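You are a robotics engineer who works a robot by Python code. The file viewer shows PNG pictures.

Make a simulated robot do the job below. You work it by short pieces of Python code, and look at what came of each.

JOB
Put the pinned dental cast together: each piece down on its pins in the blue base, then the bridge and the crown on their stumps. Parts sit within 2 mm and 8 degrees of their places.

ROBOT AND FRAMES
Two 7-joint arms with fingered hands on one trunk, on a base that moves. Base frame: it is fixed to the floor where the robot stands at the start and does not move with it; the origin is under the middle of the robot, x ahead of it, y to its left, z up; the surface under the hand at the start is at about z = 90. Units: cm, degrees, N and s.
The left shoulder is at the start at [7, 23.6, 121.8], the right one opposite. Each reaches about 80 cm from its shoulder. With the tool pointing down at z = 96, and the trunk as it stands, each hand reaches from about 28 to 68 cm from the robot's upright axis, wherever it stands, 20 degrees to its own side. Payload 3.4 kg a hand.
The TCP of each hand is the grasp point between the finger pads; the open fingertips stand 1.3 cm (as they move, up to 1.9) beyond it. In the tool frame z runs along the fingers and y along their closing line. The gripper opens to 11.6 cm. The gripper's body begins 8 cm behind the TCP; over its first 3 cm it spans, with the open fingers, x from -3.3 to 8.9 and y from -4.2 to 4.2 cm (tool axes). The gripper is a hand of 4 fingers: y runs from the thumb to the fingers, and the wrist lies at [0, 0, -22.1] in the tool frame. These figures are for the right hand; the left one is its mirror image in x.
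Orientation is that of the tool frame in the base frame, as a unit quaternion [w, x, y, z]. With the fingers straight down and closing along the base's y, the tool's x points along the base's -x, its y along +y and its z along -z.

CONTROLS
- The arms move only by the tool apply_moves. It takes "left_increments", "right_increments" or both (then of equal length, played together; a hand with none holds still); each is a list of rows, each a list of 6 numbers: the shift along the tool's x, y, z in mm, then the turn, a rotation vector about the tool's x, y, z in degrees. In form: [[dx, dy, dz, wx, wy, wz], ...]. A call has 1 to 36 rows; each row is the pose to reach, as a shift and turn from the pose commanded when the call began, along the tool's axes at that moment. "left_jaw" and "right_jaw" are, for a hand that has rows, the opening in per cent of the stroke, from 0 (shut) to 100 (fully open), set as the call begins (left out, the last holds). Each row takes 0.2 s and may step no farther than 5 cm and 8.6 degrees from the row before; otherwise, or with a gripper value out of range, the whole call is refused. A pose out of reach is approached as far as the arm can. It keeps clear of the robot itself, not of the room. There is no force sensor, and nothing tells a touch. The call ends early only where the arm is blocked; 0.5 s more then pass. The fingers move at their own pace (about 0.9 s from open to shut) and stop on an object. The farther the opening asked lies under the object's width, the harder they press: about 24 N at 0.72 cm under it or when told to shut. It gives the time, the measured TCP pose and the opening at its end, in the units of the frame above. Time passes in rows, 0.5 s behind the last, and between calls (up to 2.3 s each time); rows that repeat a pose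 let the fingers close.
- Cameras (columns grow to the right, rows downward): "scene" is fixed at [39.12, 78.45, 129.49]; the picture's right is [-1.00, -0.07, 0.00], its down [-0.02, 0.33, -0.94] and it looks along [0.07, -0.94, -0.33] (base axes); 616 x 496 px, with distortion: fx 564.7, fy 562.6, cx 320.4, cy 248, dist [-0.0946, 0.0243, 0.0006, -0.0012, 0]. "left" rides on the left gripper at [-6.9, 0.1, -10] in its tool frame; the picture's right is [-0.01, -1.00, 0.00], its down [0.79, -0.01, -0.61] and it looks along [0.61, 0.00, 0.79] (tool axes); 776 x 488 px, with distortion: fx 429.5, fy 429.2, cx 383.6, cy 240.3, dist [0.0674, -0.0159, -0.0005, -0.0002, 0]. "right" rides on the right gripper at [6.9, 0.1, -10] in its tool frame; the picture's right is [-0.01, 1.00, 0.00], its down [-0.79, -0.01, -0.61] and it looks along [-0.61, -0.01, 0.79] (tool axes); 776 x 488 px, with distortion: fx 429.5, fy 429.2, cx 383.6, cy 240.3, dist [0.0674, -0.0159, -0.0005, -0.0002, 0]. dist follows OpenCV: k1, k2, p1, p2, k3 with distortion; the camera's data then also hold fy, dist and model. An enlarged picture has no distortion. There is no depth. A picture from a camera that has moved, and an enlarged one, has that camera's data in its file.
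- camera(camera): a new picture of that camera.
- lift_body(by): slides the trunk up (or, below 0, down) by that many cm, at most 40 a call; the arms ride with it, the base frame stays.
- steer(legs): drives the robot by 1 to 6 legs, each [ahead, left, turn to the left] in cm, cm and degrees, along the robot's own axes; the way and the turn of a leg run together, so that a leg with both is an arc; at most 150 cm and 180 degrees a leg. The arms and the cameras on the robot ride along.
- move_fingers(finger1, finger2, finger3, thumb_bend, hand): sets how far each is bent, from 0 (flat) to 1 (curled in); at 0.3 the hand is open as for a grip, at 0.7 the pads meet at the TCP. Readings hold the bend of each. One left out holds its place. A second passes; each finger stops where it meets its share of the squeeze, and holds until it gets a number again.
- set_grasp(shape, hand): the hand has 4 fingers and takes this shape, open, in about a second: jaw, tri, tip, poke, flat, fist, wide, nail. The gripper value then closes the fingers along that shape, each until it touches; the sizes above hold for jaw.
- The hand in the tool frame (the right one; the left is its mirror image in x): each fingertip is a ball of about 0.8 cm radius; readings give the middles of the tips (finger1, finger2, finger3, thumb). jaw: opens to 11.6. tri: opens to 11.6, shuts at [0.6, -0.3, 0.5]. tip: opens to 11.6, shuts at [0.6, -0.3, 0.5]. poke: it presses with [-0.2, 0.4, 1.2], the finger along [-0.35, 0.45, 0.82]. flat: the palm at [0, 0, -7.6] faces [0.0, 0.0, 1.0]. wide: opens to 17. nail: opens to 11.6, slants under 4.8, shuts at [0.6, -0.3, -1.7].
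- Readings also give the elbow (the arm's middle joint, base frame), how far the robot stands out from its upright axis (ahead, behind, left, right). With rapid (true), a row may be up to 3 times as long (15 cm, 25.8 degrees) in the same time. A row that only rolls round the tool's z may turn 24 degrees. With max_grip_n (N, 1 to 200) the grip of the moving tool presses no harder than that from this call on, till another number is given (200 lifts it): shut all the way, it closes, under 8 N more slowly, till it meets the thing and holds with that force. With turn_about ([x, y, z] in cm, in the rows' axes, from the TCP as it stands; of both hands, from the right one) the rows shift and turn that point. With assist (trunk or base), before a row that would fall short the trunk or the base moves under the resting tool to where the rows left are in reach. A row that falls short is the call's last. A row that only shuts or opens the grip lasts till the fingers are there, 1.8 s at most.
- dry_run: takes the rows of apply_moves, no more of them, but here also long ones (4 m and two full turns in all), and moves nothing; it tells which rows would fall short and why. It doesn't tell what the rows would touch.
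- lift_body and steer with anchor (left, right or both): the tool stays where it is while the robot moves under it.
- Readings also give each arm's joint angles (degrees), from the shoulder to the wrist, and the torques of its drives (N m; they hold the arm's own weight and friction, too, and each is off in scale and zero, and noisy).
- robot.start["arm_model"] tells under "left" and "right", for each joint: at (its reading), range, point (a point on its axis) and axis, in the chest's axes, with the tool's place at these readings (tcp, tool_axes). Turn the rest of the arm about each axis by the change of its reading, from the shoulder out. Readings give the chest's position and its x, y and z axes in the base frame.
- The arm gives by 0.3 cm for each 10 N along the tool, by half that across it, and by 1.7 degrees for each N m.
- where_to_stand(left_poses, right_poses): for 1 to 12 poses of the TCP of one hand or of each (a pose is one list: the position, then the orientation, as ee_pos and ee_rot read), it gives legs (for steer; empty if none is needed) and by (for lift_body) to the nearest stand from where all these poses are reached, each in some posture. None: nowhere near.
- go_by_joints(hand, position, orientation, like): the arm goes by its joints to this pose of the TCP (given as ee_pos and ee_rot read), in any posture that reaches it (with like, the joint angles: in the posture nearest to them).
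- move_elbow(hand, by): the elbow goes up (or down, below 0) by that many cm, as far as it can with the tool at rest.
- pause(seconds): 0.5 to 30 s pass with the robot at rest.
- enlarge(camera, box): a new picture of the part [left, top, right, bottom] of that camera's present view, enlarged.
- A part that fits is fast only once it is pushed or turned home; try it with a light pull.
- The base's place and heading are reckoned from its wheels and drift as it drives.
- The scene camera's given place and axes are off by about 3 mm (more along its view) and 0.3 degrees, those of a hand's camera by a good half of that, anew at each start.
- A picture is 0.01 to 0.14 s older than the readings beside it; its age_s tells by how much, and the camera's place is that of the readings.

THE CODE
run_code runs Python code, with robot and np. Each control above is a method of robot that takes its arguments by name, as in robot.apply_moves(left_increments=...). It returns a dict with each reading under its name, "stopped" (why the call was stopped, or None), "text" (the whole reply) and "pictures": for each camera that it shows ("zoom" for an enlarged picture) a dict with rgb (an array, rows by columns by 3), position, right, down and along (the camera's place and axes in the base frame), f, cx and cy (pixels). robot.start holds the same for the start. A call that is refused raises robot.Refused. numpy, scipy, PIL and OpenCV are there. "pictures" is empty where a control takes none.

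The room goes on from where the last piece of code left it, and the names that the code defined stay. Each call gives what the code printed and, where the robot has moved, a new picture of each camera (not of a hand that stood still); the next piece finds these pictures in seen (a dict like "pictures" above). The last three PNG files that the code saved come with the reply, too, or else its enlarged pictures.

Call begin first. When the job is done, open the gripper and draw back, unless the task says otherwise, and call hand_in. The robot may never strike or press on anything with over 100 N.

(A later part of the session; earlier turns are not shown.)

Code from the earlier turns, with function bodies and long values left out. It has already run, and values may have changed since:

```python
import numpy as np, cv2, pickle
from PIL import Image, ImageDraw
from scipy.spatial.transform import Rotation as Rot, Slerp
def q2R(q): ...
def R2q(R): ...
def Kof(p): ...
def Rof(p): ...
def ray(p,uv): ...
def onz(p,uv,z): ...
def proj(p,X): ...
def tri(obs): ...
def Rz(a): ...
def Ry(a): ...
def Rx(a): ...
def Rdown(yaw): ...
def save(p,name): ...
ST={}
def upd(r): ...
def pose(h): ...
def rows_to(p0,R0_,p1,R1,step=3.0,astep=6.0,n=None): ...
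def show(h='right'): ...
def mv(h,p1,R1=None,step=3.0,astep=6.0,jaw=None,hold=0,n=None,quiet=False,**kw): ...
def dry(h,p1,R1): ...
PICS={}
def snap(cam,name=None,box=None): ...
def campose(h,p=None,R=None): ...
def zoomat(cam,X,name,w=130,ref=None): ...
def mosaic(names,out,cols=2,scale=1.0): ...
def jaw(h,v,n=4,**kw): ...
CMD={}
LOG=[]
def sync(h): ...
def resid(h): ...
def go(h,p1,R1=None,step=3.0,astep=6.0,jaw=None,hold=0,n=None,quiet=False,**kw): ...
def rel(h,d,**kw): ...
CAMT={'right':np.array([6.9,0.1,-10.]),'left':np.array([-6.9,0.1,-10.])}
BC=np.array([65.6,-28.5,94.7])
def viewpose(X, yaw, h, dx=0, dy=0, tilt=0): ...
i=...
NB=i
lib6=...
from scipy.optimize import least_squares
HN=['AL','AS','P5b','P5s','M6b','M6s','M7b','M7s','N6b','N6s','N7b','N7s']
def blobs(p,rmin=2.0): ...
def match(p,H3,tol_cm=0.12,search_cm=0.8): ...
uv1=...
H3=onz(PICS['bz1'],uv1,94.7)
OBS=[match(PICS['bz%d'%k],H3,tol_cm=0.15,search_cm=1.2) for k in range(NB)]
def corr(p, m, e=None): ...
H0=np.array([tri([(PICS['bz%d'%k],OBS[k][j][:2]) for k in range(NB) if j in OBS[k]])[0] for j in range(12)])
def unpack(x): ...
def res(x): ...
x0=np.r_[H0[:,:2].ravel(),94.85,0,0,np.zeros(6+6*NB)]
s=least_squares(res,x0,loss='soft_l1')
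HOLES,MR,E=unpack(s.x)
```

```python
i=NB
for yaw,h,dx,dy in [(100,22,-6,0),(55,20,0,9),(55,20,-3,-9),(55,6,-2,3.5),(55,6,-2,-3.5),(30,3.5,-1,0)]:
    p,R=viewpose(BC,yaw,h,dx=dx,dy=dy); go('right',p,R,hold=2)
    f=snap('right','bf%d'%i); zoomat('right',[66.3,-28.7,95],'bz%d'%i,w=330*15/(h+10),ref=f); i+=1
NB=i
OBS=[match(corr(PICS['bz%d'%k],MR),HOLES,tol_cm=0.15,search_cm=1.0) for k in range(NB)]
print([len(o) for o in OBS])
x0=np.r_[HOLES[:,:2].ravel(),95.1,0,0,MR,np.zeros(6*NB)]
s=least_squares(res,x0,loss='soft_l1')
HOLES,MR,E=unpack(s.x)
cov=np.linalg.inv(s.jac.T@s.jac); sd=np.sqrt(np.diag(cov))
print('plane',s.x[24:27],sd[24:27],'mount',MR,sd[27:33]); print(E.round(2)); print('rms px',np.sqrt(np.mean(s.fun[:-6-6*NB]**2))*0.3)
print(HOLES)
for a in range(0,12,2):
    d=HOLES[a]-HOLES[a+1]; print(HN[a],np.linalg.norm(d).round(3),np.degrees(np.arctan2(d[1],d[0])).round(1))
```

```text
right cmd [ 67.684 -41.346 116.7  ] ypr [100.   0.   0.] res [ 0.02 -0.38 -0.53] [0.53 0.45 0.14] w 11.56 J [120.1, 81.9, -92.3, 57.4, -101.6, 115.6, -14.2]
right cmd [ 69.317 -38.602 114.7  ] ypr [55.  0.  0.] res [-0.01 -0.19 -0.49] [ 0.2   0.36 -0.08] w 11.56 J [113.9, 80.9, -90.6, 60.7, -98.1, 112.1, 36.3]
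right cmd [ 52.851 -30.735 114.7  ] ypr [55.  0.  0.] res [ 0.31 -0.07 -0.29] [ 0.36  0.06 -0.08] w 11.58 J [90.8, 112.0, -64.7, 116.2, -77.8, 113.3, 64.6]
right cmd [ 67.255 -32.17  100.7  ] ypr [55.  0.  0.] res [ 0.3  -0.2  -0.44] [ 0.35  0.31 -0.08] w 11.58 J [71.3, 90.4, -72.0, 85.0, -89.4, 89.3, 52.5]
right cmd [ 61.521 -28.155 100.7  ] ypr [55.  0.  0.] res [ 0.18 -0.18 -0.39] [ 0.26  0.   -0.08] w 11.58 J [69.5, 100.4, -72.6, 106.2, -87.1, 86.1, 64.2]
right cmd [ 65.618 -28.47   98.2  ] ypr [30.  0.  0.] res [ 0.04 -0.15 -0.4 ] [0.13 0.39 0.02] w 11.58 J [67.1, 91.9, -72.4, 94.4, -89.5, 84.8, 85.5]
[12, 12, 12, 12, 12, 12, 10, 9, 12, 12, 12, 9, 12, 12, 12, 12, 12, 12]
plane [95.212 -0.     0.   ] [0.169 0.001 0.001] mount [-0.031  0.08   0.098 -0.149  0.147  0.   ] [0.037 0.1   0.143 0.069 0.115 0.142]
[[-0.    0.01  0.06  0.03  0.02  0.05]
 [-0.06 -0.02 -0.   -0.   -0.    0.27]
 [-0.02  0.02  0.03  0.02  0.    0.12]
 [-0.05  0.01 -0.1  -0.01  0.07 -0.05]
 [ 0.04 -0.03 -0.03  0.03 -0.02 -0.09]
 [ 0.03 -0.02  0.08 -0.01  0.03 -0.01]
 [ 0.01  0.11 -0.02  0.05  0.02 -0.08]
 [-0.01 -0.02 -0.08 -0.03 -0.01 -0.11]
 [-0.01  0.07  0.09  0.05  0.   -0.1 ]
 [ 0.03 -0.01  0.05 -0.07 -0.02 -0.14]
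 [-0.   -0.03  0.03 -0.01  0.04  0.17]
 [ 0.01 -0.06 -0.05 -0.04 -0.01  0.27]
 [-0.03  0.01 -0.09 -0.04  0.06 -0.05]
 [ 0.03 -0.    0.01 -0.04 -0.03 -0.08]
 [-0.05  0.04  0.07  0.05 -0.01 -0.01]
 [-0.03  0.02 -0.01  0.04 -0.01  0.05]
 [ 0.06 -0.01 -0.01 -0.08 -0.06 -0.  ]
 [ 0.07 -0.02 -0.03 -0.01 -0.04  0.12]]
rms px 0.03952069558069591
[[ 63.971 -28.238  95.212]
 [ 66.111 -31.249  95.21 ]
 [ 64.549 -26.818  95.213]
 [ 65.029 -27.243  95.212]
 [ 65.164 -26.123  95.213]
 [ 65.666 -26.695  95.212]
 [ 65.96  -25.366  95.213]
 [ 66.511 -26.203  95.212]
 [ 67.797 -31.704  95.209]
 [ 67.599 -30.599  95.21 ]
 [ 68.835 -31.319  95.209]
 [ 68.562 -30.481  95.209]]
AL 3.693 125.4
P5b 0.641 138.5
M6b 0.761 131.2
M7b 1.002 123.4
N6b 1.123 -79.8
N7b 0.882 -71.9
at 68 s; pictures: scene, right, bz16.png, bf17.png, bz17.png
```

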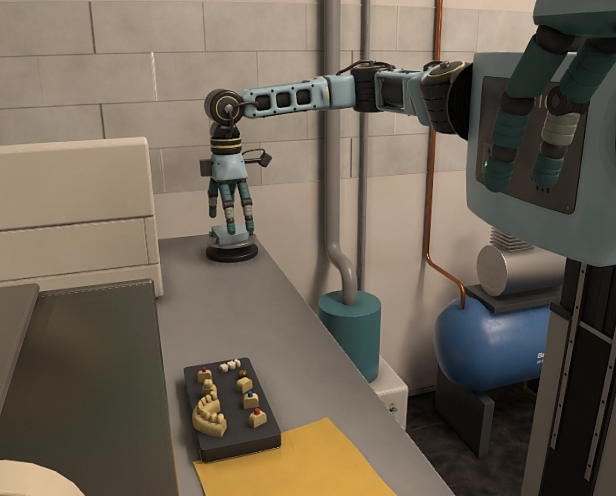

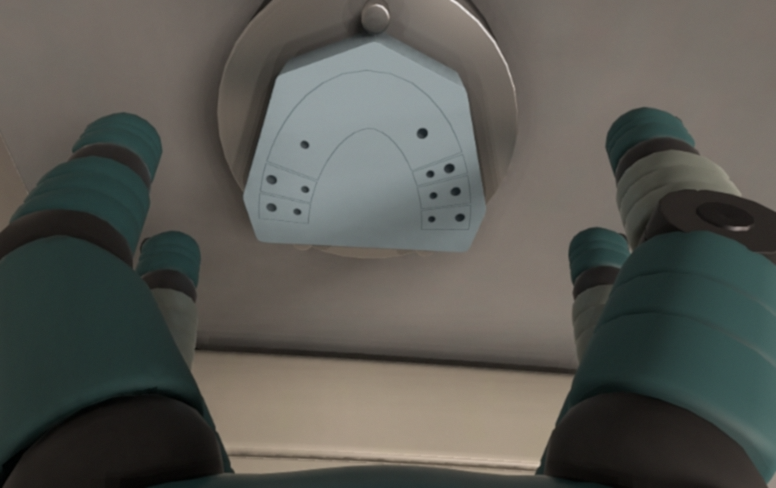

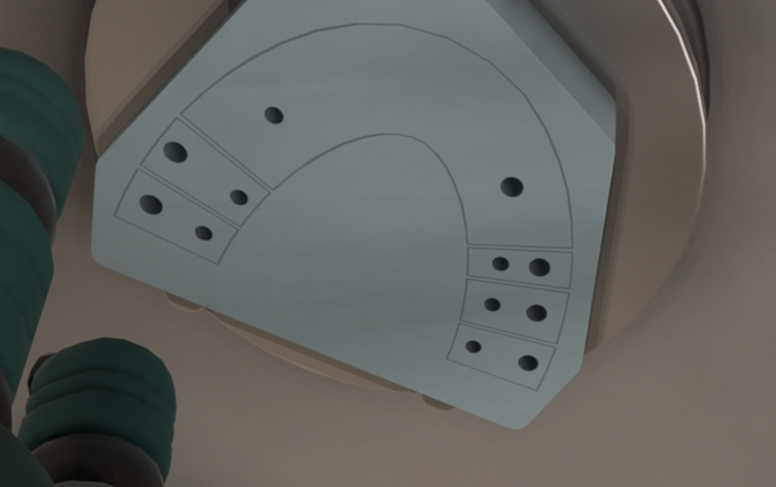

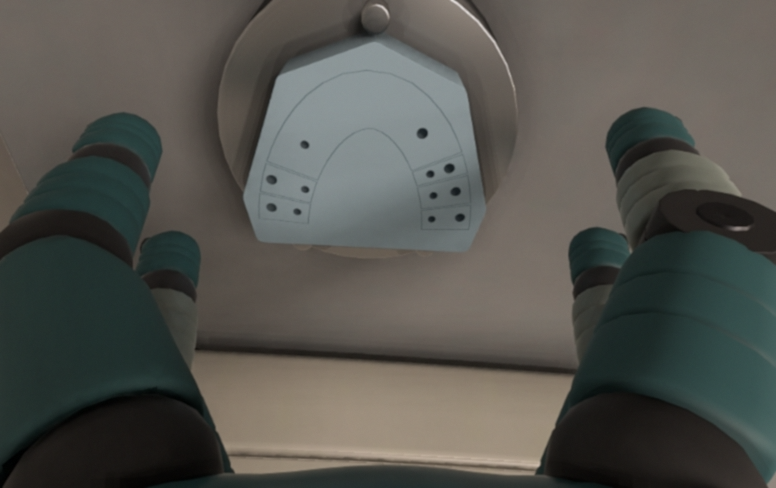

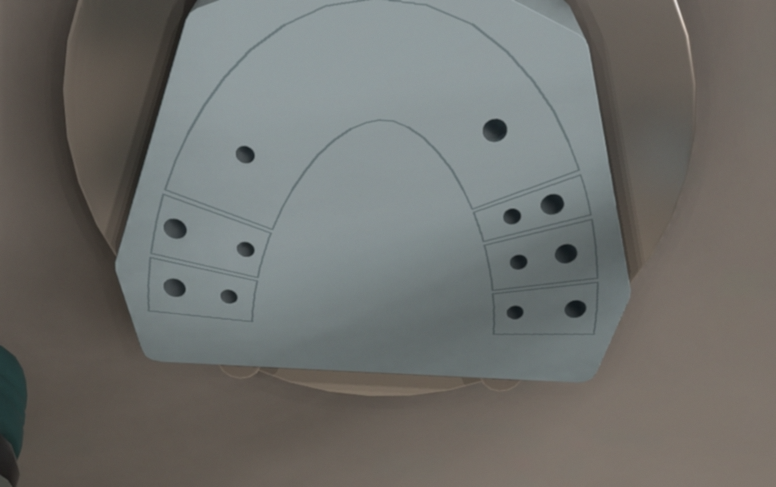

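```python
ZB=HOLES[:,2].mean(); HOLES[:,2]=ZB
def ortho(p,c,z,half=4.0,res=0.008,yaw=0):
    n=int(2*half/res); g=(np.arange(n)-n/2+0.5)*res
    a,b=np.meshgrid(g,-g)   # picture right = rotated x, up = rotated y
    P=np.c_[a.ravel(),b.ravel(),np.zeros(n*n)]@Rz(yaw).T+[c[0],c[1],z]
    cc=(P-np.array(p['position']))@Rof(p)
    if 'dist' in p: uv=proj(p,P)
    else: uv=cc[:,:2]/cc[:,2:]*p['f']+[p['cx'],p['cy']]
    uv=uv.reshape(n,n,2).astype(np.float32)
    im=cv2.remap(p['rgb'],uv[...,0],uv[...,1],cv2.INTER_CUBIC)
    H,W=p['rgb'].shape[:2]
    m=(uv[...,0]>2)&(uv[...,0]<W-3)&(uv[...,1]>2)&(uv[...,1]<H-3)
    return im,m
OC=np.array([66.0,-28.8])
acc=0;w=0
for k in [0,1,2,3,4,5,8,9,10,15,16,17]:
    im,m=ortho(corr(PICS['bz%d'%k],MR,E[k]),OC,ZB)
    g=im.astype(np.float32).mean(2); g=g/np.median(g[m][::7])
    acc=acc+g*m; w=w+m
BMAP=acc/np.maximum(w,1)
Image.fromarray(np.clip((BMAP-0.55)*400,0,255).astype(np.uint8)).save('bmap.png')
```

```text
at 68 s; pictures: bmap.png
```

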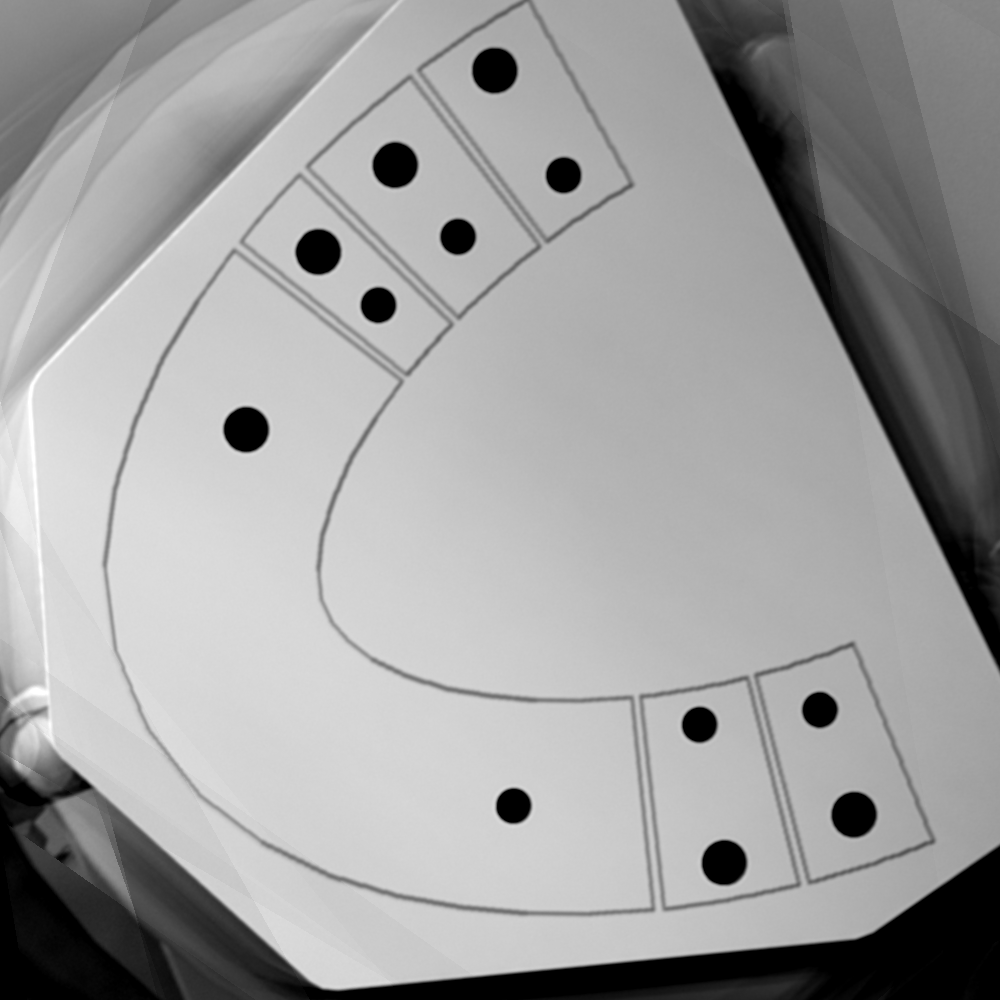

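```python
def bw(uv): 
    uv=np.array(uv,float); return np.c_[OC[0]+(uv[:,0]-500+0.5)*0.008,OC[1]+(500-uv[:,1]-0.5)*0.008]
OUT={'P5':bw([(241,243),(301,175),(452,324),(407,375)]),'M6':bw([(307,167),(412,76),(540,245),(458,318)]),'M7':bw([(419,69),(529,0),(632,185),(547,241)]),
 'N6':bw([(664,909),(798,885),(748,678),(641,696)]),'N7':bw([(808,883),(933,841),(853,644),(756,675)])}
SLOT={}
for k,o in OUT.items():
    b=HOLES[HN.index(k+'b')]; s_=HOLES[HN.index(k+'s')]; c=(b+s_)/2; a=np.degrees(np.arctan2(*(b-s_)[[1,0]]))
    loc=(np.c_[o,np.full(4,ZB)]-c)@Rz(a)
    SLOT[k]=dict(c=c,a=a,sp=np.linalg.norm(b-s_),fp=loc[:,:2]); print(k,c,round(a,1),loc[:,:2].round(3).tolist())
A=lambda k:corr(PICS['A_'+k],MR); B=lambda k:corr(PICS['B_'+k],MR)
print(tri([(A('redS'),(353,106)),(B('redS'),(448,82))]))
print(tri([(A('flat'),(369,114)),(B('flat'),(437,1113-974))]), tri([(A('flat'),(272,171)),(B('flat'),(385,1038-974))]))
print(tri([(A('blue'),(342,567-487)),(B('blue'),(431,588-487))]))
print(tri([(A('tooth'),(1133-776,571-487)),(B('tooth'),(1221-776,560-487))]))
print(tri([(A('redL'),(1033-776,138)),(B('redL'),(1162-776,73))]))
p=B('redS')
for z in (92.3,92.5):
    a=onz(p,(210,68),z); b=onz(p,(448,82),z); print(z,np.linalg.norm(a-b))
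    t=(b-a)/np.linalg.norm(b-a); n=np.cross(t,[0,0,1])
    for uv in [(195,117),(207,143),(229,154),(381,162),(410,154),(433,126)]:
        v=ray(p,uv); X=p['position']+v*((a-p['position'])@n)/(v@n); print(uv,((X-(a+b)/2)@t).round(3),(X[2]-z).round(3))
```

```text
P5 [ 64.789 -27.03   95.211] 138.5 [[0.828, 0.357], [0.83, -0.369], [-0.865, -0.277], [-0.866, 0.267]]
M6 [ 65.415 -26.409  95.211] 131.2 [[0.832, 0.54], [0.825, -0.571], [-0.866, -0.45], [-0.873, 0.429]]
M7 [ 66.235 -25.784  95.211] 123.4 [[0.841, 0.499], [0.818, -0.54], [-0.871, -0.414], [-0.871, 0.4]]
N6 [ 67.698 -31.151  95.211] -79.8 [[0.843, -0.539], [0.843, 0.55], [-0.858, 0.448], [-0.867, -0.42]]
N7 [ 68.698 -30.9    95.211] -71.9 [[0.849, -0.519], [0.84, 0.536], [-0.857, 0.416], [-0.862, -0.399]]
(array([57.146, 20.841, 91.963]), array([0.041, 0.041]))
(array([51.752, 22.447, 91.943]), array([0.024, 0.024])) (array([52.463, 21.94 , 91.963]), array([0.026, 0.026]))
(array([50.518, 25.443, 91.93 ]), array([0.009, 0.009]))
(array([55.737, 23.973, 91.945]), array([0.035, 0.035]))
(array([49.781, 28.238, 91.933]), array([0.014, 0.014]))
92.3 1.6800476252114491
(195, 117) -0.816 0.749
(207, 143) -0.672 1.11
(229, 154) -0.503 1.246
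(381, 162) 0.51 1.236
(410, 154) 0.69 1.101
(433, 126) 0.802 0.678
92.5 1.6598921175779464
(195, 117) -0.806 0.74
(207, 143) -0.664 1.097
(229, 154) -0.497 1.232
(381, 162) 0.504 1.222
(410, 154) 0.681 1.087
(433, 126) 0.793 0.67
at 68 s; pictures: none, as the robot has not moved
```

```python
def uvw(u,v,z): return np.r_[Rz(23.1)[:2,:2]@[u,v],z]
cL=uvw(33,-10,103); tgt=np.array([66.2,-28.6,96.5]); d=tgt-cL; az=np.degrees(np.arctan2(d[1],d[0])); el=np.degrees(np.arctan2(-d[2],np.hypot(*d[:2])))
RL=Rdown(az+180)@Ry(90-el-37.7); pL=cL-RL@CAMT['left']; print(cL,az,el,pL)
mid=uvw(42,12,112)
print(dry('left',mid,Rdown(90)@Ry(20)))
print(dry('left',pL,RL))
print(ST['right_elbow'],ST['left_elbow'],ST['trunk travel left (down, up)'],ST['chest position'])
```

```text
[ 34.277   3.749 103.   ] -45.380106918498115 8.139321727293456 [ 42.719  -4.663 100.633]
every row is in reach
left fingertips at the last pose, as now bent (base frame): [[27.6, 29.5, 111.0], [27.6, 26.0, 112.3], [40.8, 26.0, 112.3], [40.8, 29.5, 111.0]]
left hand would fall short: row 14 (row 14: the arm would meet the robot's body; short by 1.9 cm and 4.0 degrees; another posture of the arm reaches the last pose; with assist the robot looks for a place from which the rows are in reach)
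left fingertips at the last pose, as now bent (base frame): [[37.7, -8.2, 99.1], [39.6, -10.1, 101.7], [49.0, -0.8, 101.8], [47.1, 1.1, 99.1]]
[37.0, -39.14, 122.98] [0.12, 54.55, 130.73] [-73.4, 20.6] [9.16, 4.45, 122.84]
at 68 s; pictures: scene
```

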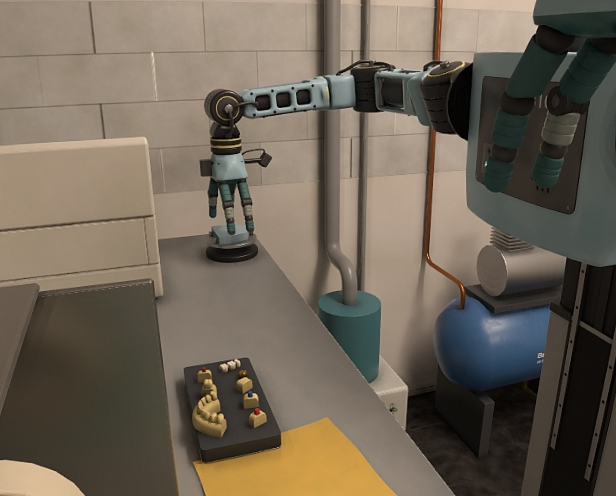

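```python
def lookL(cL,tgt):
    d=np.array(tgt)-cL; az=np.degrees(np.arctan2(d[1],d[0])); el=np.degrees(np.arctan2(-d[2],np.hypot(*d[:2])))
    R=Rdown(az+180)@Ry(90-el-37.7); return cL-R@CAMT['left'],R
sync('left')
go('left',uvw(42,14,114),Rdown(90)@Ry(20))
for u,v in [(37,-9),(39,-8),(40,-14)]:
    pL,RL=lookL(uvw(u,v,103),tgt); print(u,v,pL,dry('left',pL,RL))
```

```text
left cmd [ 33.14   29.356 114.   ] ypr [90. 20.  0.] res [0.17 0.44 0.11] [ 0.13 -0.12  0.27] w 11.58 J [144.3, 59.5, -122.9, 127.4, -44.4, 76.0, 34.7]
37 -9 [ 45.207  -2.902 100.62 ] every row is in reach
left fingertips at the last pose, as now bent (base frame): [[39.5, -6.4, 99.0], [41.2, -8.5, 101.7], [51.4, -0.2, 101.7], [49.7, 2.0, 99.0]]
39 -8 [ 46.206  -1.559 100.637] every row is in reach
left fingertips at the last pose, as now bent (base frame): [[40.3, -4.8, 99.0], [41.9, -7.0, 101.7], [52.5, 0.9, 101.7], [50.9, 3.1, 99.0]]
40 -14 [ 49.551  -6.564 100.382] every row is in reach
left fingertips at the last pose, as now bent (base frame): [[43.6, -9.8, 98.8], [45.3, -12.0, 101.4], [55.8, -4.1, 101.4], [54.2, -1.9, 98.8]]
at 71 s; pictures: scene, left
```

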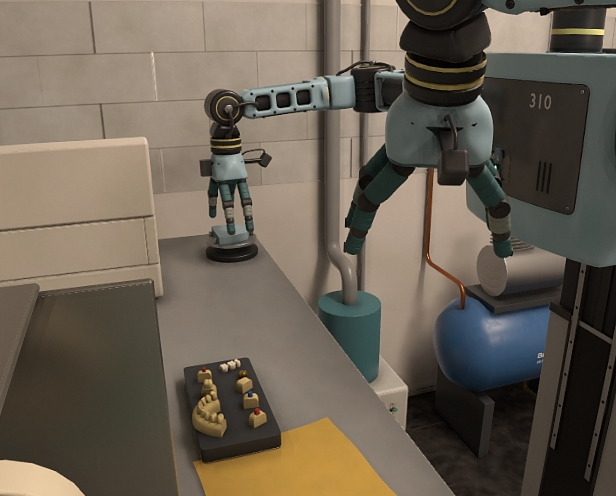

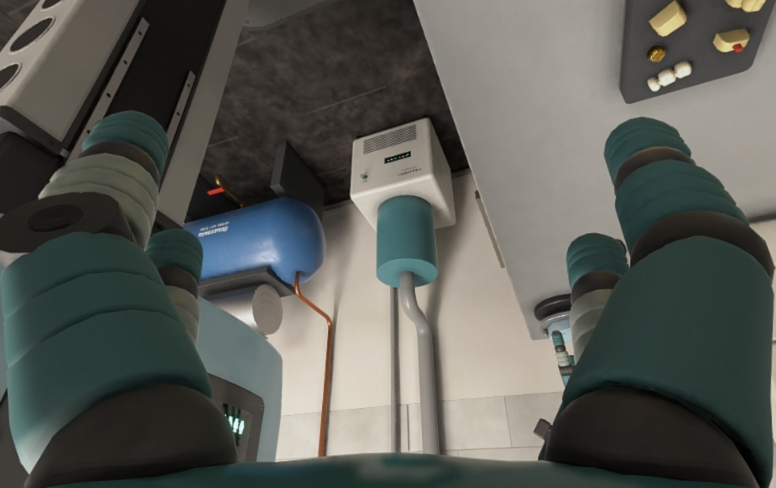

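```python
pL,RL=lookL(uvw(37,-9,103),tgt); go('left',pL,RL,hold=2)
def fing(**kw):
    r=upd(robot.move_fingers(hand='right',**kw)); print('tips',ST['right_fingertips'],'bend',ST['right_bend'],'w',ST['right_grip_width']); return r
go('right',[66.5,-28.0,99.5],Rdown(45))
fing(finger1=0.64,thumb_bend=0.64,finger2=0.15,finger3=0.15)
def upright(p): return p['rgb'][::-1,::-1].copy()
f=snap('left','L0'); z=zoomat('left',[65.8,-28.8,97],'L0z',ref=f); save(upright(z),'L0z.png')
```

```text
left cmd [ 45.207  -2.902 100.62 ] ypr [129.42  44.1    0.  ] res [0.26 0.49 0.37] [-0.14  0.11 -0.08] w 11.58 J [74.3, 7.1, -90.5, 116.2, -133.0, 59.1, 131.8]
right cmd [ 66.5 -28.   99.5] ypr [45.  0.  0.] res [ 0.12 -0.25 -0.39] [ 0.32  0.13 -0.23] w 11.58 J [68.2, 90.0, -70.1, 92.8, -90.0, 88.0, 70.9]
tips [[1.97, 2.66, 1.04], [-1.9, 7.89, -0.14], [-1.92, -7.98, -0.19], [1.96, -1.78, 0.45]] bend [0.56, 0.15, 0.15, 0.64] w 2.92
at 79 s; pictures: scene, right, left, L0.png, L0z.png
```

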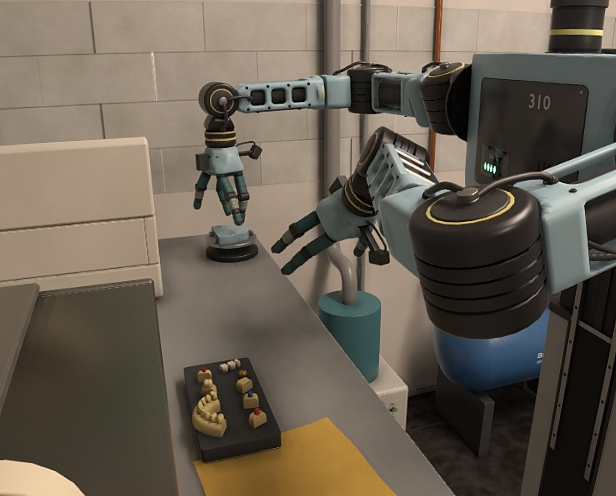

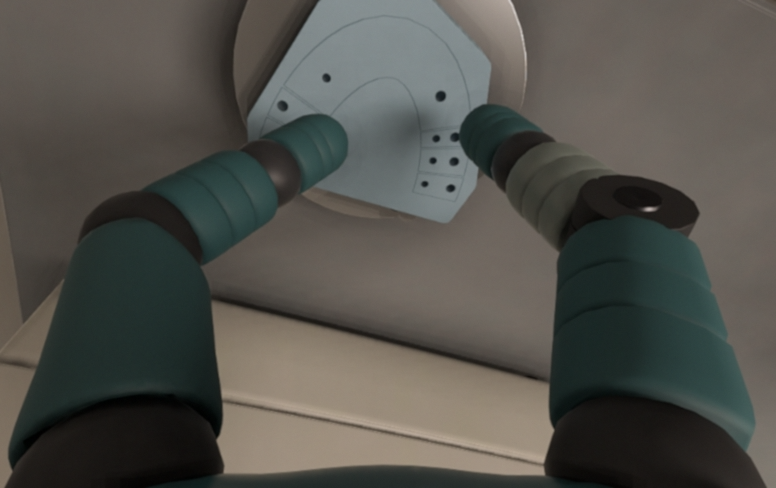

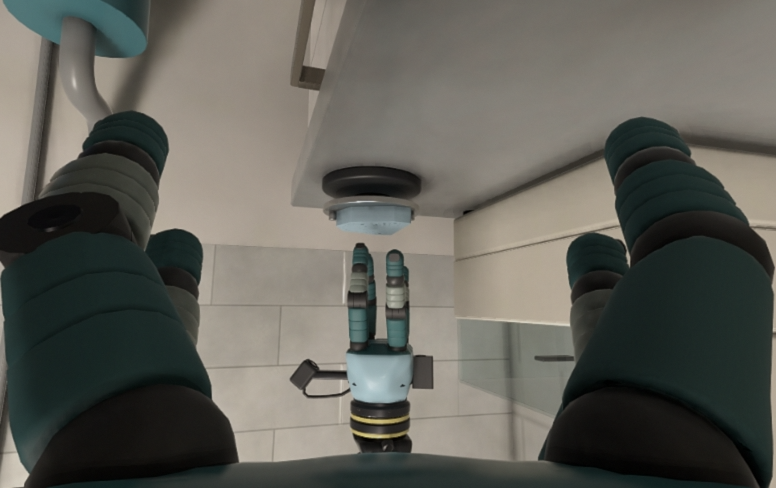

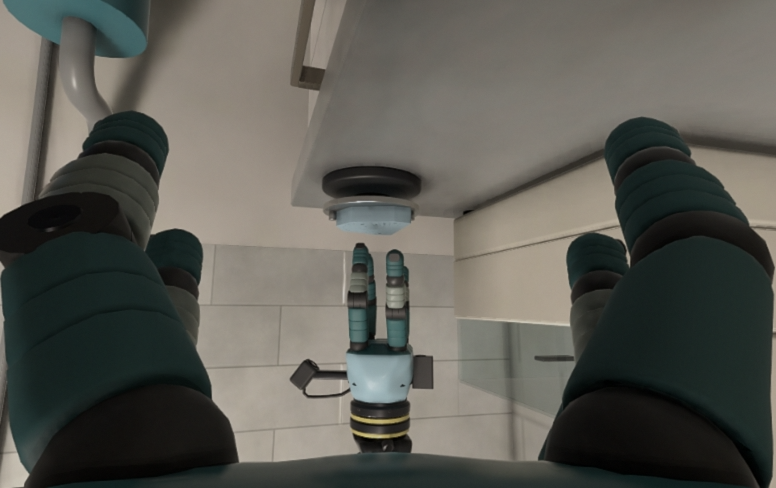

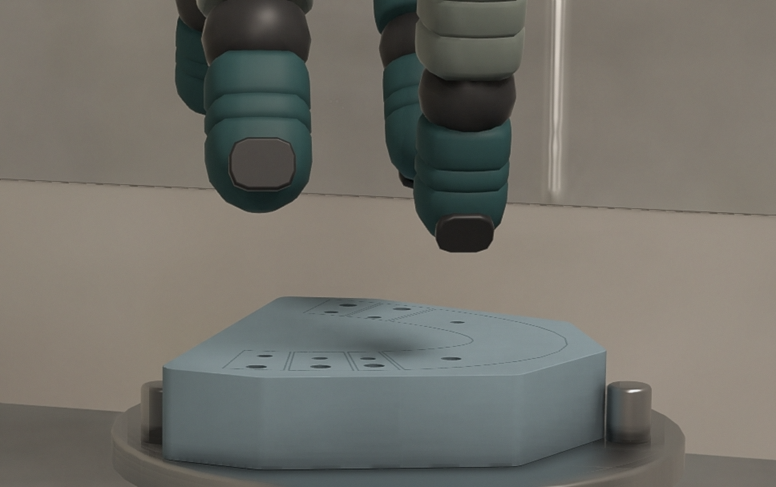

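```python
r=upd(robot.pause(seconds=1.5)); print(ST['right_fingertips'],ST['right_bend'])
r=fing(finger1=0.64,thumb_bend=0.64); print(r['text'])
for b in (0.55,0.6,0.62,0.66,0.7,0.6):
    print(b); fing(finger1=b,thumb_bend=b)
```

```text
[[1.95, 1.7, 0.5], [-1.9, 7.89, -0.14], [-1.92, -7.98, -0.19], [1.96, -1.78, 0.45]] [0.64, 0.15, 0.15, 0.64]
tips [[1.95, 1.7, 0.5], [-1.9, 7.89, -0.14], [-1.92, -7.98, -0.19], [1.96, -1.78, 0.45]] bend [0.64, 0.15, 0.15, 0.64] w 1.9
time: 81.3
left_ee_pos: [45.47, -2.42, 100.99]
left_ee_rot: [0.162, 0.838, -0.396, 0.339]
left_grip_width: 11.58
left_shape: jaw
left_bend: [0.3, 0.3, 0.3, 0.3]
left_fingertips: [[-2.01, 6.62, 0.51], [1.9, 6.61, 0.55], [1.89, -6.59, 0.58], [-1.92, -6.55, 0.47]]
left_joint angles: [74.3, 7.1, -90.5, 116.1, -132.9, 59.2, 131.8]
left_joint torques: [8.05, -1.12, 6.05, 1.19, -0.37, -0.5, -0.11]
left_elbow: [30.45, 39.84, 115.02]
right_ee_pos: [66.61, -28.25, 99.1]
right_ee_rot: [-0.001, -0.381, 0.925, 0.003]
right_grip_width: 1.9
right_shape: fingers
right_bend: [0.64, 0.15, 0.15, 0.64]
right_fingertips: [[1.95, 1.7, 0.5], [-1.9, 7.89, -0.14], [-1.92, -7.98, -0.19], [1.96, -1.78, 0.45]]
right_joint angles: [68.1, 90.0, -70.1, 92.9, -90.0, 88.0, 70.9]
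right_joint torques: [7.72, 4.38, 5.01, 0.01, 0.03, -0.08, -0.07]
right_elbow: [37.82, -39.0, 122.6]
trunk travel left (down, up): [-73.4, 20.6]
robot x, y, heading: [8.68, 4.09, 23.0]
stands out: [46.4, 26.3, 30.0, 60.4]
chest position: [9.21, 4.23, 122.54]
chest axes: [[0.9214, 0.3885, -0.0021], [-0.3885, 0.9214, 0.002], [0.0027, -0.001, 1.0]]
0.55
tips [[1.86, 2.9, 0.47], [-1.9, 7.89, -0.14], [-1.92, -7.98, -0.19], [1.97, -2.98, 0.44]] bend [0.55, 0.15, 0.15, 0.55] w 4.44
0.6
tips [[1.89, 2.27, 0.48], [-1.9, 7.89, -0.14], [-1.92, -7.98, -0.19], [1.9, -2.19, 0.54]] bend [0.6, 0.15, 0.15, 0.6] w 3.01
0.62
tips [[1.88, 2.01, 0.46], [-1.9, 7.89, -0.14], [-1.92, -7.98, -0.19], [1.93, -2.01, 0.5]] bend [0.62, 0.15, 0.15, 0.62] w 2.46
0.66
tips [[1.98, 1.47, 0.57], [-1.9, 7.89, -0.14], [-1.92, -7.98, -0.19], [1.88, -1.37, 0.52]] bend [0.66, 0.15, 0.15, 0.66] w 1.26
0.7
tips [[1.92, 0.74, 0.47], [-1.9, 7.89, -0.14], [-1.92, -7.98, -0.19], [1.86, -0.76, 0.54]] bend [0.7, 0.15, 0.15, 0.7] w 0.09
0.6
tips [[1.95, 2.16, 0.44], [-1.9, 7.89, -0.14], [-1.92, -7.98, -0.19], [1.92, -2.32, 0.48]] bend [0.61, 0.15, 0.15, 0.6] w 2.91
at 87 s; pictures: scene
```

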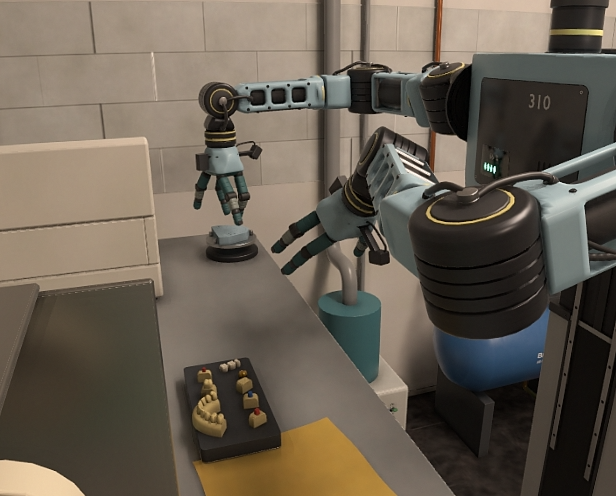

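```python
fing(finger1=0.645,thumb_bend=0.645)
go('right',[68.0,-29.5,99.0],Rdown(-25),hold=2)
f=snap('left','L0'); z=zoomat('left',[65.8,-28.8,97],'L0z',ref=f); save(upright(z),'L0z.png')
zr=snap('right','R0z',[384-130,140-82,384+130,140+82])
zs=zoomat('scene',[65.8,-28.8,97],'S0z',w=100)
print(blobs(z,1.2).round(1)); print(proj(z,HOLES).round(1))
```

```text
tips [[1.95, 1.74, 0.51], [-1.9, 7.89, -0.14], [-1.92, -7.98, -0.19], [1.88, -1.66, 0.52]] bend [0.64, 0.15, 0.15, 0.64] w 1.85
right cmd [ 68.  -29.5  99. ] ypr [-25.   0.   0.] res [ 0.12 -0.05 -0.38] [0.55 0.35 0.04] w 1.85 J [65.6, 87.6, -67.5, 86.5, -90.4, 88.1, 136.7]
[[555.5 463.9   7.5   3. ]]
[[323.4 129.2]
 [318.3 165.3]
 [400.6 122. ]
 [406.9 128.9]
 [454.4 120.9]
 [455.5 129.1]
 [518.9 120.5]
 [511.  131.2]
 [374.2 178.2]
 [401.9 169.9]
 [428.4 181.7]
 [445.  174.9]]
at 91 s; pictures: scene, right, L0z.png, R0z.png, S0z.png
```

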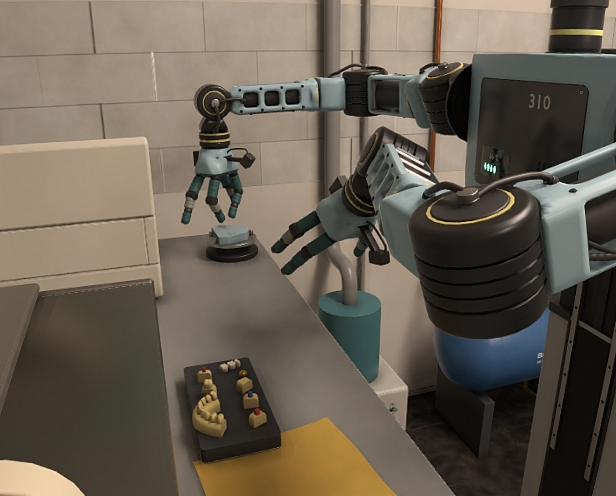

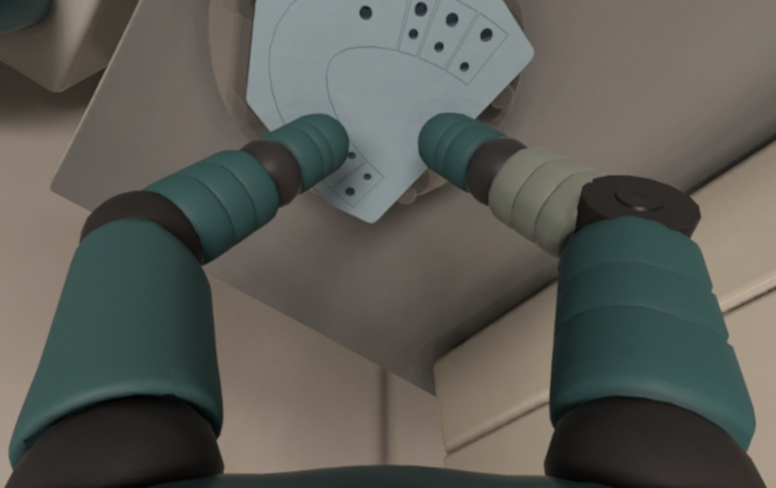

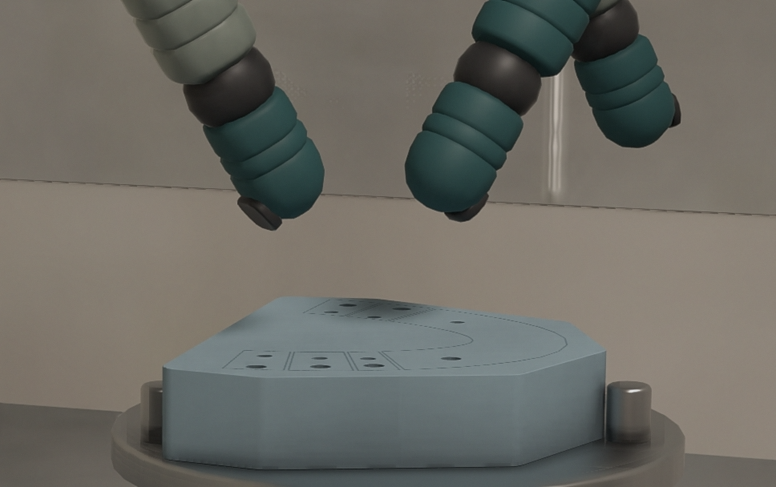

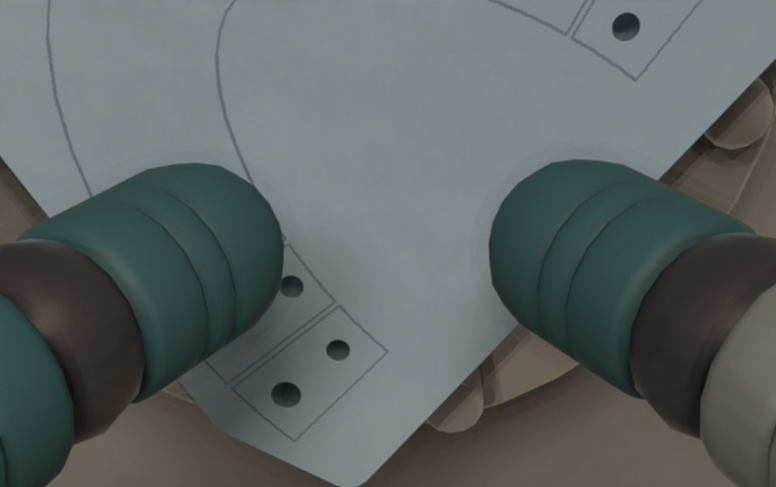

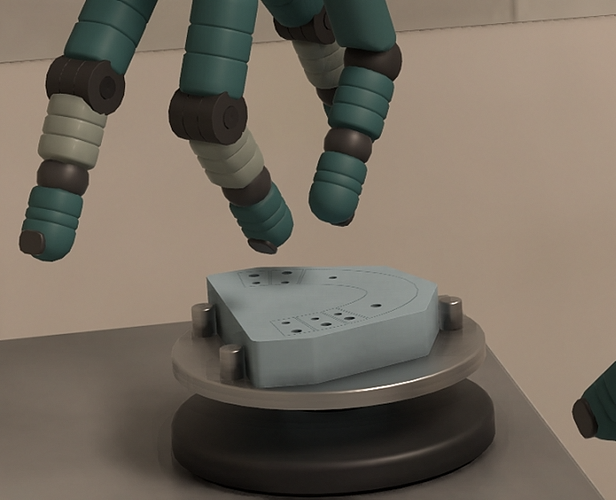

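```python
lib7=r'''
from scipy.ndimage import map_coordinates
HR=np.array([0.18,0.14]*6)
def darkmap(p,sc):
    g=p['rgb'].astype(np.float32); g=(g[...,1]+g[...,2])/2
    k=int(sc*0.55)|1
    bg=cv2.morphologyEx(cv2.GaussianBlur(g,(0,0),1),cv2.MORPH_CLOSE,cv2.getStructuringElement(cv2.MORPH_ELLIPSE,(k,k)))
    return np.clip(1-g/np.maximum(bg,1),0,1)
def circ(c,r,n=24):
    t=np.linspace(0,2*np.pi,n,endpoint=False); return np.array(c)+r*np.c_[np.cos(t),np.sin(t),0*t]
def side_holes(p,js,search=0.6):
    sc=p['f']/np.linalg.norm(HOLES.mean(0)-p['position']); D=darkmap(p,sc)
    c=p['rgb'].astype(np.float32); blue=(c[...,2]>c[...,0]*1.03)
    D=D*cv2.dilate(blue.astype(np.uint8),np.ones((5,5),np.uint8))
    def mask(j,sh,grow=0):
        m=np.zeros(D.shape,np.uint8); cv2.fillPoly(m,[np.round((proj(p,circ(HOLES[j],HR[j]))+sh)*16).astype(np.int32)],255,cv2.LINE_AA,4)
        if grow: m=cv2.dilate(m,np.ones((2*grow+1,2*grow+1),np.uint8))
        return m.astype(np.float32)/255
    T=sum(mask(j,0)-0.25*mask(j,0,3) for j in js); s=int(search*sc)
    C=cv2.matchTemplate(np.pad(D,s),T,cv2.TM_CCORR); _,_,_,l=cv2.minMaxLoc(C); sh=np.array(l,float)-s
    out={}; yy,xx=np.indices(D.shape)
    for j in js:
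        m=(mask(j,sh,2)>0.3); w=np.clip(D-0.12,0,0.25)*m
        a=mask(j,sh).sum()
        if w.sum()<0.08*a: continue
        uv=np.array([(w*xx).sum(),(w*yy).sum()])/w.sum()
        if np.linalg.norm(uv-proj(p,HOLES[j])-sh)<2.0: out[j]=uv
    return out
def pnp(p,obs,sp=0.08,sr=0.15,spx=0.15,extra=None):
    js=list(obs); uv=np.array([obs[j][:2] for j in js]); X=HOLES[js]
    if extra is not None: X=np.r_[X,extra[0]]; uv=np.r_[uv,extra[1]]
    f=lambda e:np.r_[(proj(corr(p,np.zeros(6),e),X)-uv).ravel()/spx,e/np.array([sp]*3+[sr]*3)]
    s=least_squares(f,np.zeros(6),loss='soft_l1'); q=corr(p,np.zeros(6),s.x)
    q['e']=s.x; q['rms']=float(np.sqrt(np.mean((proj(q,X)-uv)**2))); q['nh']=len(js); return q
def regside(p,js=range(12),search=0.6):
    o=side_holes(p,list(js),search); return pnp(p,o,sp=0.2,sr=0.3,spx=0.3)
def regR(p,js=range(12)):
    q=corr(p,MR); js=list(js); o=match(q,HOLES[js],tol_cm=0.08,search_cm=0.4)
    return pnp(q,{js[k]:v for k,v in o.items()})
def toolof(q):
    # tool pose from a (mount-corrected) right camera pose
    Rt=Rof(q)@RCT.T; return np.array(q['position'])-Rt@PCT,Rt
'''
open('lib7.py','w').write(lib7); exec(lib7)
# camera in tool frame
Rs=[];Ps=[]
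for k in range(NB):
    q=corr(PICS['bz%d'%k],MR); st=q['ST']; Rt=q2R(st['right_ee_rot']); Rs.append(Rt.T@Rof(q)); Ps.append(Rt.T@(q['position']-st['right_ee_pos']))
RCT=Rot.from_matrix(np.array(Rs)).mean().as_matrix(); PCT=np.mean(Ps,0); print(PCT,np.std(Ps,0),RCT)
qL=regside(PICS['L0z']); qS=regside(PICS['S0z']); qR=regR(PICS['R0z'])
for q in(qL,qS,qR): print(q['e'],q['rms'],q['nh'])
fl=lambda uv:(775-uv[0],486-uv[1])
pt,Rt=toolof(qR); print(pt,pose('right')[0])
for n,l,r_,s_ in [('f1',(281,176),(578,246),(268,227)),('th',(448,170),(195,249),(335,199))]:
    X,e=tri([(qL,fl(l)),(qR,r_),(qS,s_)]); print(n,X,e,Rt.T@(X-pt))
    for nm,uv in [('low',(273,230) if n=='f1' else (464,221)),('ball',(288,218) if n=='f1' else (447,212))]:
        v=ray(qL,fl(uv)); t=np.linalg.norm((X-qL['position'])[:2])/np.linalg.norm(v[:2]); print(nm,(qL['position']+v*t)[2]-X[2])
```

```text
[  6.762   0.03  -10.075] [0.089 0.088 0.101] [[-0.008 -0.793 -0.609]
 [ 1.    -0.007 -0.003]
 [-0.002 -0.609  0.793]]
[-0.24   0.03   0.169  0.027  0.205  0.249] 0.575654053377278 11
[ 0.01   0.294  0.026  0.057 -0.167  0.124] 0.39087367718668675 12
[-0.135 -0.043  0.013 -0.098  0.029  0.396] 0.020510760448143425 3
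[ 68.164 -29.678  98.63 ] [ 68.12 -29.55  98.62]
f1 [ 67.163 -27.334  98.154] [0.06  0.016 0.059] [1.885 1.708 0.504]
low -0.9115014092932938
ball -0.6936763513014341
th [ 65.696 -30.37   98.204] [0.028 0.016 0.034] [ 1.948 -1.663  0.436]
low -0.9503903317189923
ball -0.7892033550117503
at 91 s; pictures: none, as the robot has not moved
```

```python
RBOX=[384-150,150-94,384+150,150+94]
def meas():
    z=snap('right',None,RBOX); q=regR(z); return toolof(q)+(q,)
go('right',[67.0,-27.0,98.6],Rdown(45),hold=2)
p0,R_,q=meas(); c0=CMD['right'][0].copy(); print(q['nh'],q['rms'])
steps=[(0,0,0)]+[(.05,0,0)]*4+[(-.05,0,0)]*4+[(0,.05,0)]*4+[(0,-.05,0)]*4+[(0,0,-.1)]*5+[(0,0,.1)]*4
for d in steps:
    rel('right',d,quiet=True,hold=1); p1,R1,q=meas()
    print('cmd',(CMD['right'][0]-c0).round(2),'vis',(p1-p0).round(3),'read',(pose('right')[0]-p0).round(2),'rot',Rot.from_matrix(R1@R_.T).as_rotvec(degrees=True).round(2),q['nh'])
```

```text
right cmd [ 67.  -27.   98.6] ypr [45.  0.  0.] res [ 0.16 -0.11 -0.46] [0.32 0.13 0.03] w 1.85 J [62.8, 88.0, -65.5, 92.4, -90.9, 87.2, 72.0]
7 0.33594925414809457
cmd [0. 0. 0.] vis [ 0.016  0.001 -0.   ] read [ 0.06 -0.   -0.07] rot [ 0.02 -0.02  0.04] 7
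cmd [0.05 0.   0.  ] vis [ 0.014 -0.001 -0.001] read [ 0.06 -0.   -0.07] rot [ 0.02 -0.05  0.02] 7
cmd [0.1 0.  0. ] vis [ 0.067 -0.072 -0.004] read [ 0.05 -0.12  0.01] rot [0.08 0.03 0.  ] 8
cmd [0.15 0.   0.  ] vis [ 0.119 -0.062 -0.002] read [ 0.15 -0.03  0.03] rot [ 0.09 -0.    0.02] 8
cmd [0.2 0.  0. ] vis [ 0.156 -0.108 -0.007] read [ 0.16 -0.08  0.08] rot [0.08 0.05 0.  ] 7
cmd [0.15 0.   0.  ] vis [ 0.193 -0.15  -0.011] read [ 0.17 -0.09  0.08] rot [0.08 0.05 0.01] 7
cmd [0.1 0.  0. ] vis [ 0.194 -0.156 -0.01 ] read [ 0.17 -0.09  0.08] rot [0.09 0.06 0.01] 7
cmd [0.05 0.   0.  ] vis [ 0.14  -0.136 -0.007] read [ 0.11 -0.07  0.08] rot [0.05 0.02 0.02] 6
cmd [0. 0. 0.] vis [ 0.062 -0.108  0.092] read [ 0.08 -0.21 -0.05] rot [0.13 0.05 0.01] 7
cmd [0.   0.05 0.  ] vis [-0.055 -0.007  0.069] read [-0.19  0.02 -0.01] rot [ 0.05 -0.09  0.01] 7
cmd [0.  0.1 0. ] vis [-0.121  0.078 -0.035] read [-0.15  0.07 -0.11] rot [ 0.13 -0.02  0.05] 8
cmd [0.   0.15 0.  ] vis [-0.055  0.099 -0.041] read [-0.08  0.18 -0.  ] rot [ 0.07 -0.01  0.02] 8
cmd [0.  0.2 0. ] vis [-0.045  0.147 -0.034] read [-0.08  0.19 -0.  ] rot [ 0.12 -0.02  0.04] 9
cmd [0.   0.15 0.  ] vis [-0.075  0.094  0.02 ] read [-0.01  0.07  0.13] rot [0.06 0.03 0.03] 8
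cmd [0.  0.1 0. ] vis [-0.133  0.032 -0.003] read [-0.3   0.07 -0.03] rot [ 0.04 -0.02  0.02] 6
cmd [0.   0.05 0.  ] vis [-0.141  0.034 -0.044] read [-0.27  0.1  -0.04] rot [-0.01  0.09  0.05] 7
cmd [0. 0. 0.] vis [-0.123  0.045 -0.036] read [-0.27  0.11 -0.03] rot [0.01 0.07 0.05] 7
cmd [ 0.   0.  -0.1] vis [-0.09  -0.014 -0.116] read [-0.12 -0.11 -0.19] rot [0.1  0.02 0.04] 7
cmd [ 0.   0.  -0.2] vis [-0.061  0.002 -0.203] read [-0.13  0.1  -0.3 ] rot [ 0.1  -0.02  0.05] 7
cmd [ 0.   0.  -0.3] vis [-0.05   0.022 -0.245] read [-0.13  0.1  -0.31] rot [0.04 0.09 0.08] 8
cmd [ 0.   0.  -0.4] vis [-0.036 -0.015 -0.409] read [ 0.03 -0.09 -0.4 ] rot [0.03 0.07 0.07] 8
cmd [ 0.   0.  -0.5] vis [-0.043 -0.051 -0.5  ] read [-0.03 -0.08 -0.5 ] rot [0.08 0.01 0.06] 6
cmd [ 0.   0.  -0.4] vis [-0.016 -0.048 -0.496] read [ 0.01 -0.07 -0.46] rot [ 0.02 -0.02  0.05] 7
cmd [ 0.   0.  -0.3] vis [-0.043 -0.011 -0.376] read [ 0.04  0.09 -0.23] rot [-0.    0.05  0.06] 8
cmd [ 0.   0.  -0.2] vis [-0.045  0.01  -0.288] read [-0.17  0.04 -0.22] rot [-0.03  0.11  0.06] 8
cmd [ 0.   0.  -0.1] vis [-0.054 -0.012 -0.184] read [-0.12 -0.02 -0.16] rot [-0.03  0.23  0.08] 8
at 108 s; pictures: scene, right, 200_zoom.png, 202_zoom.png, 204_zoom.png
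```

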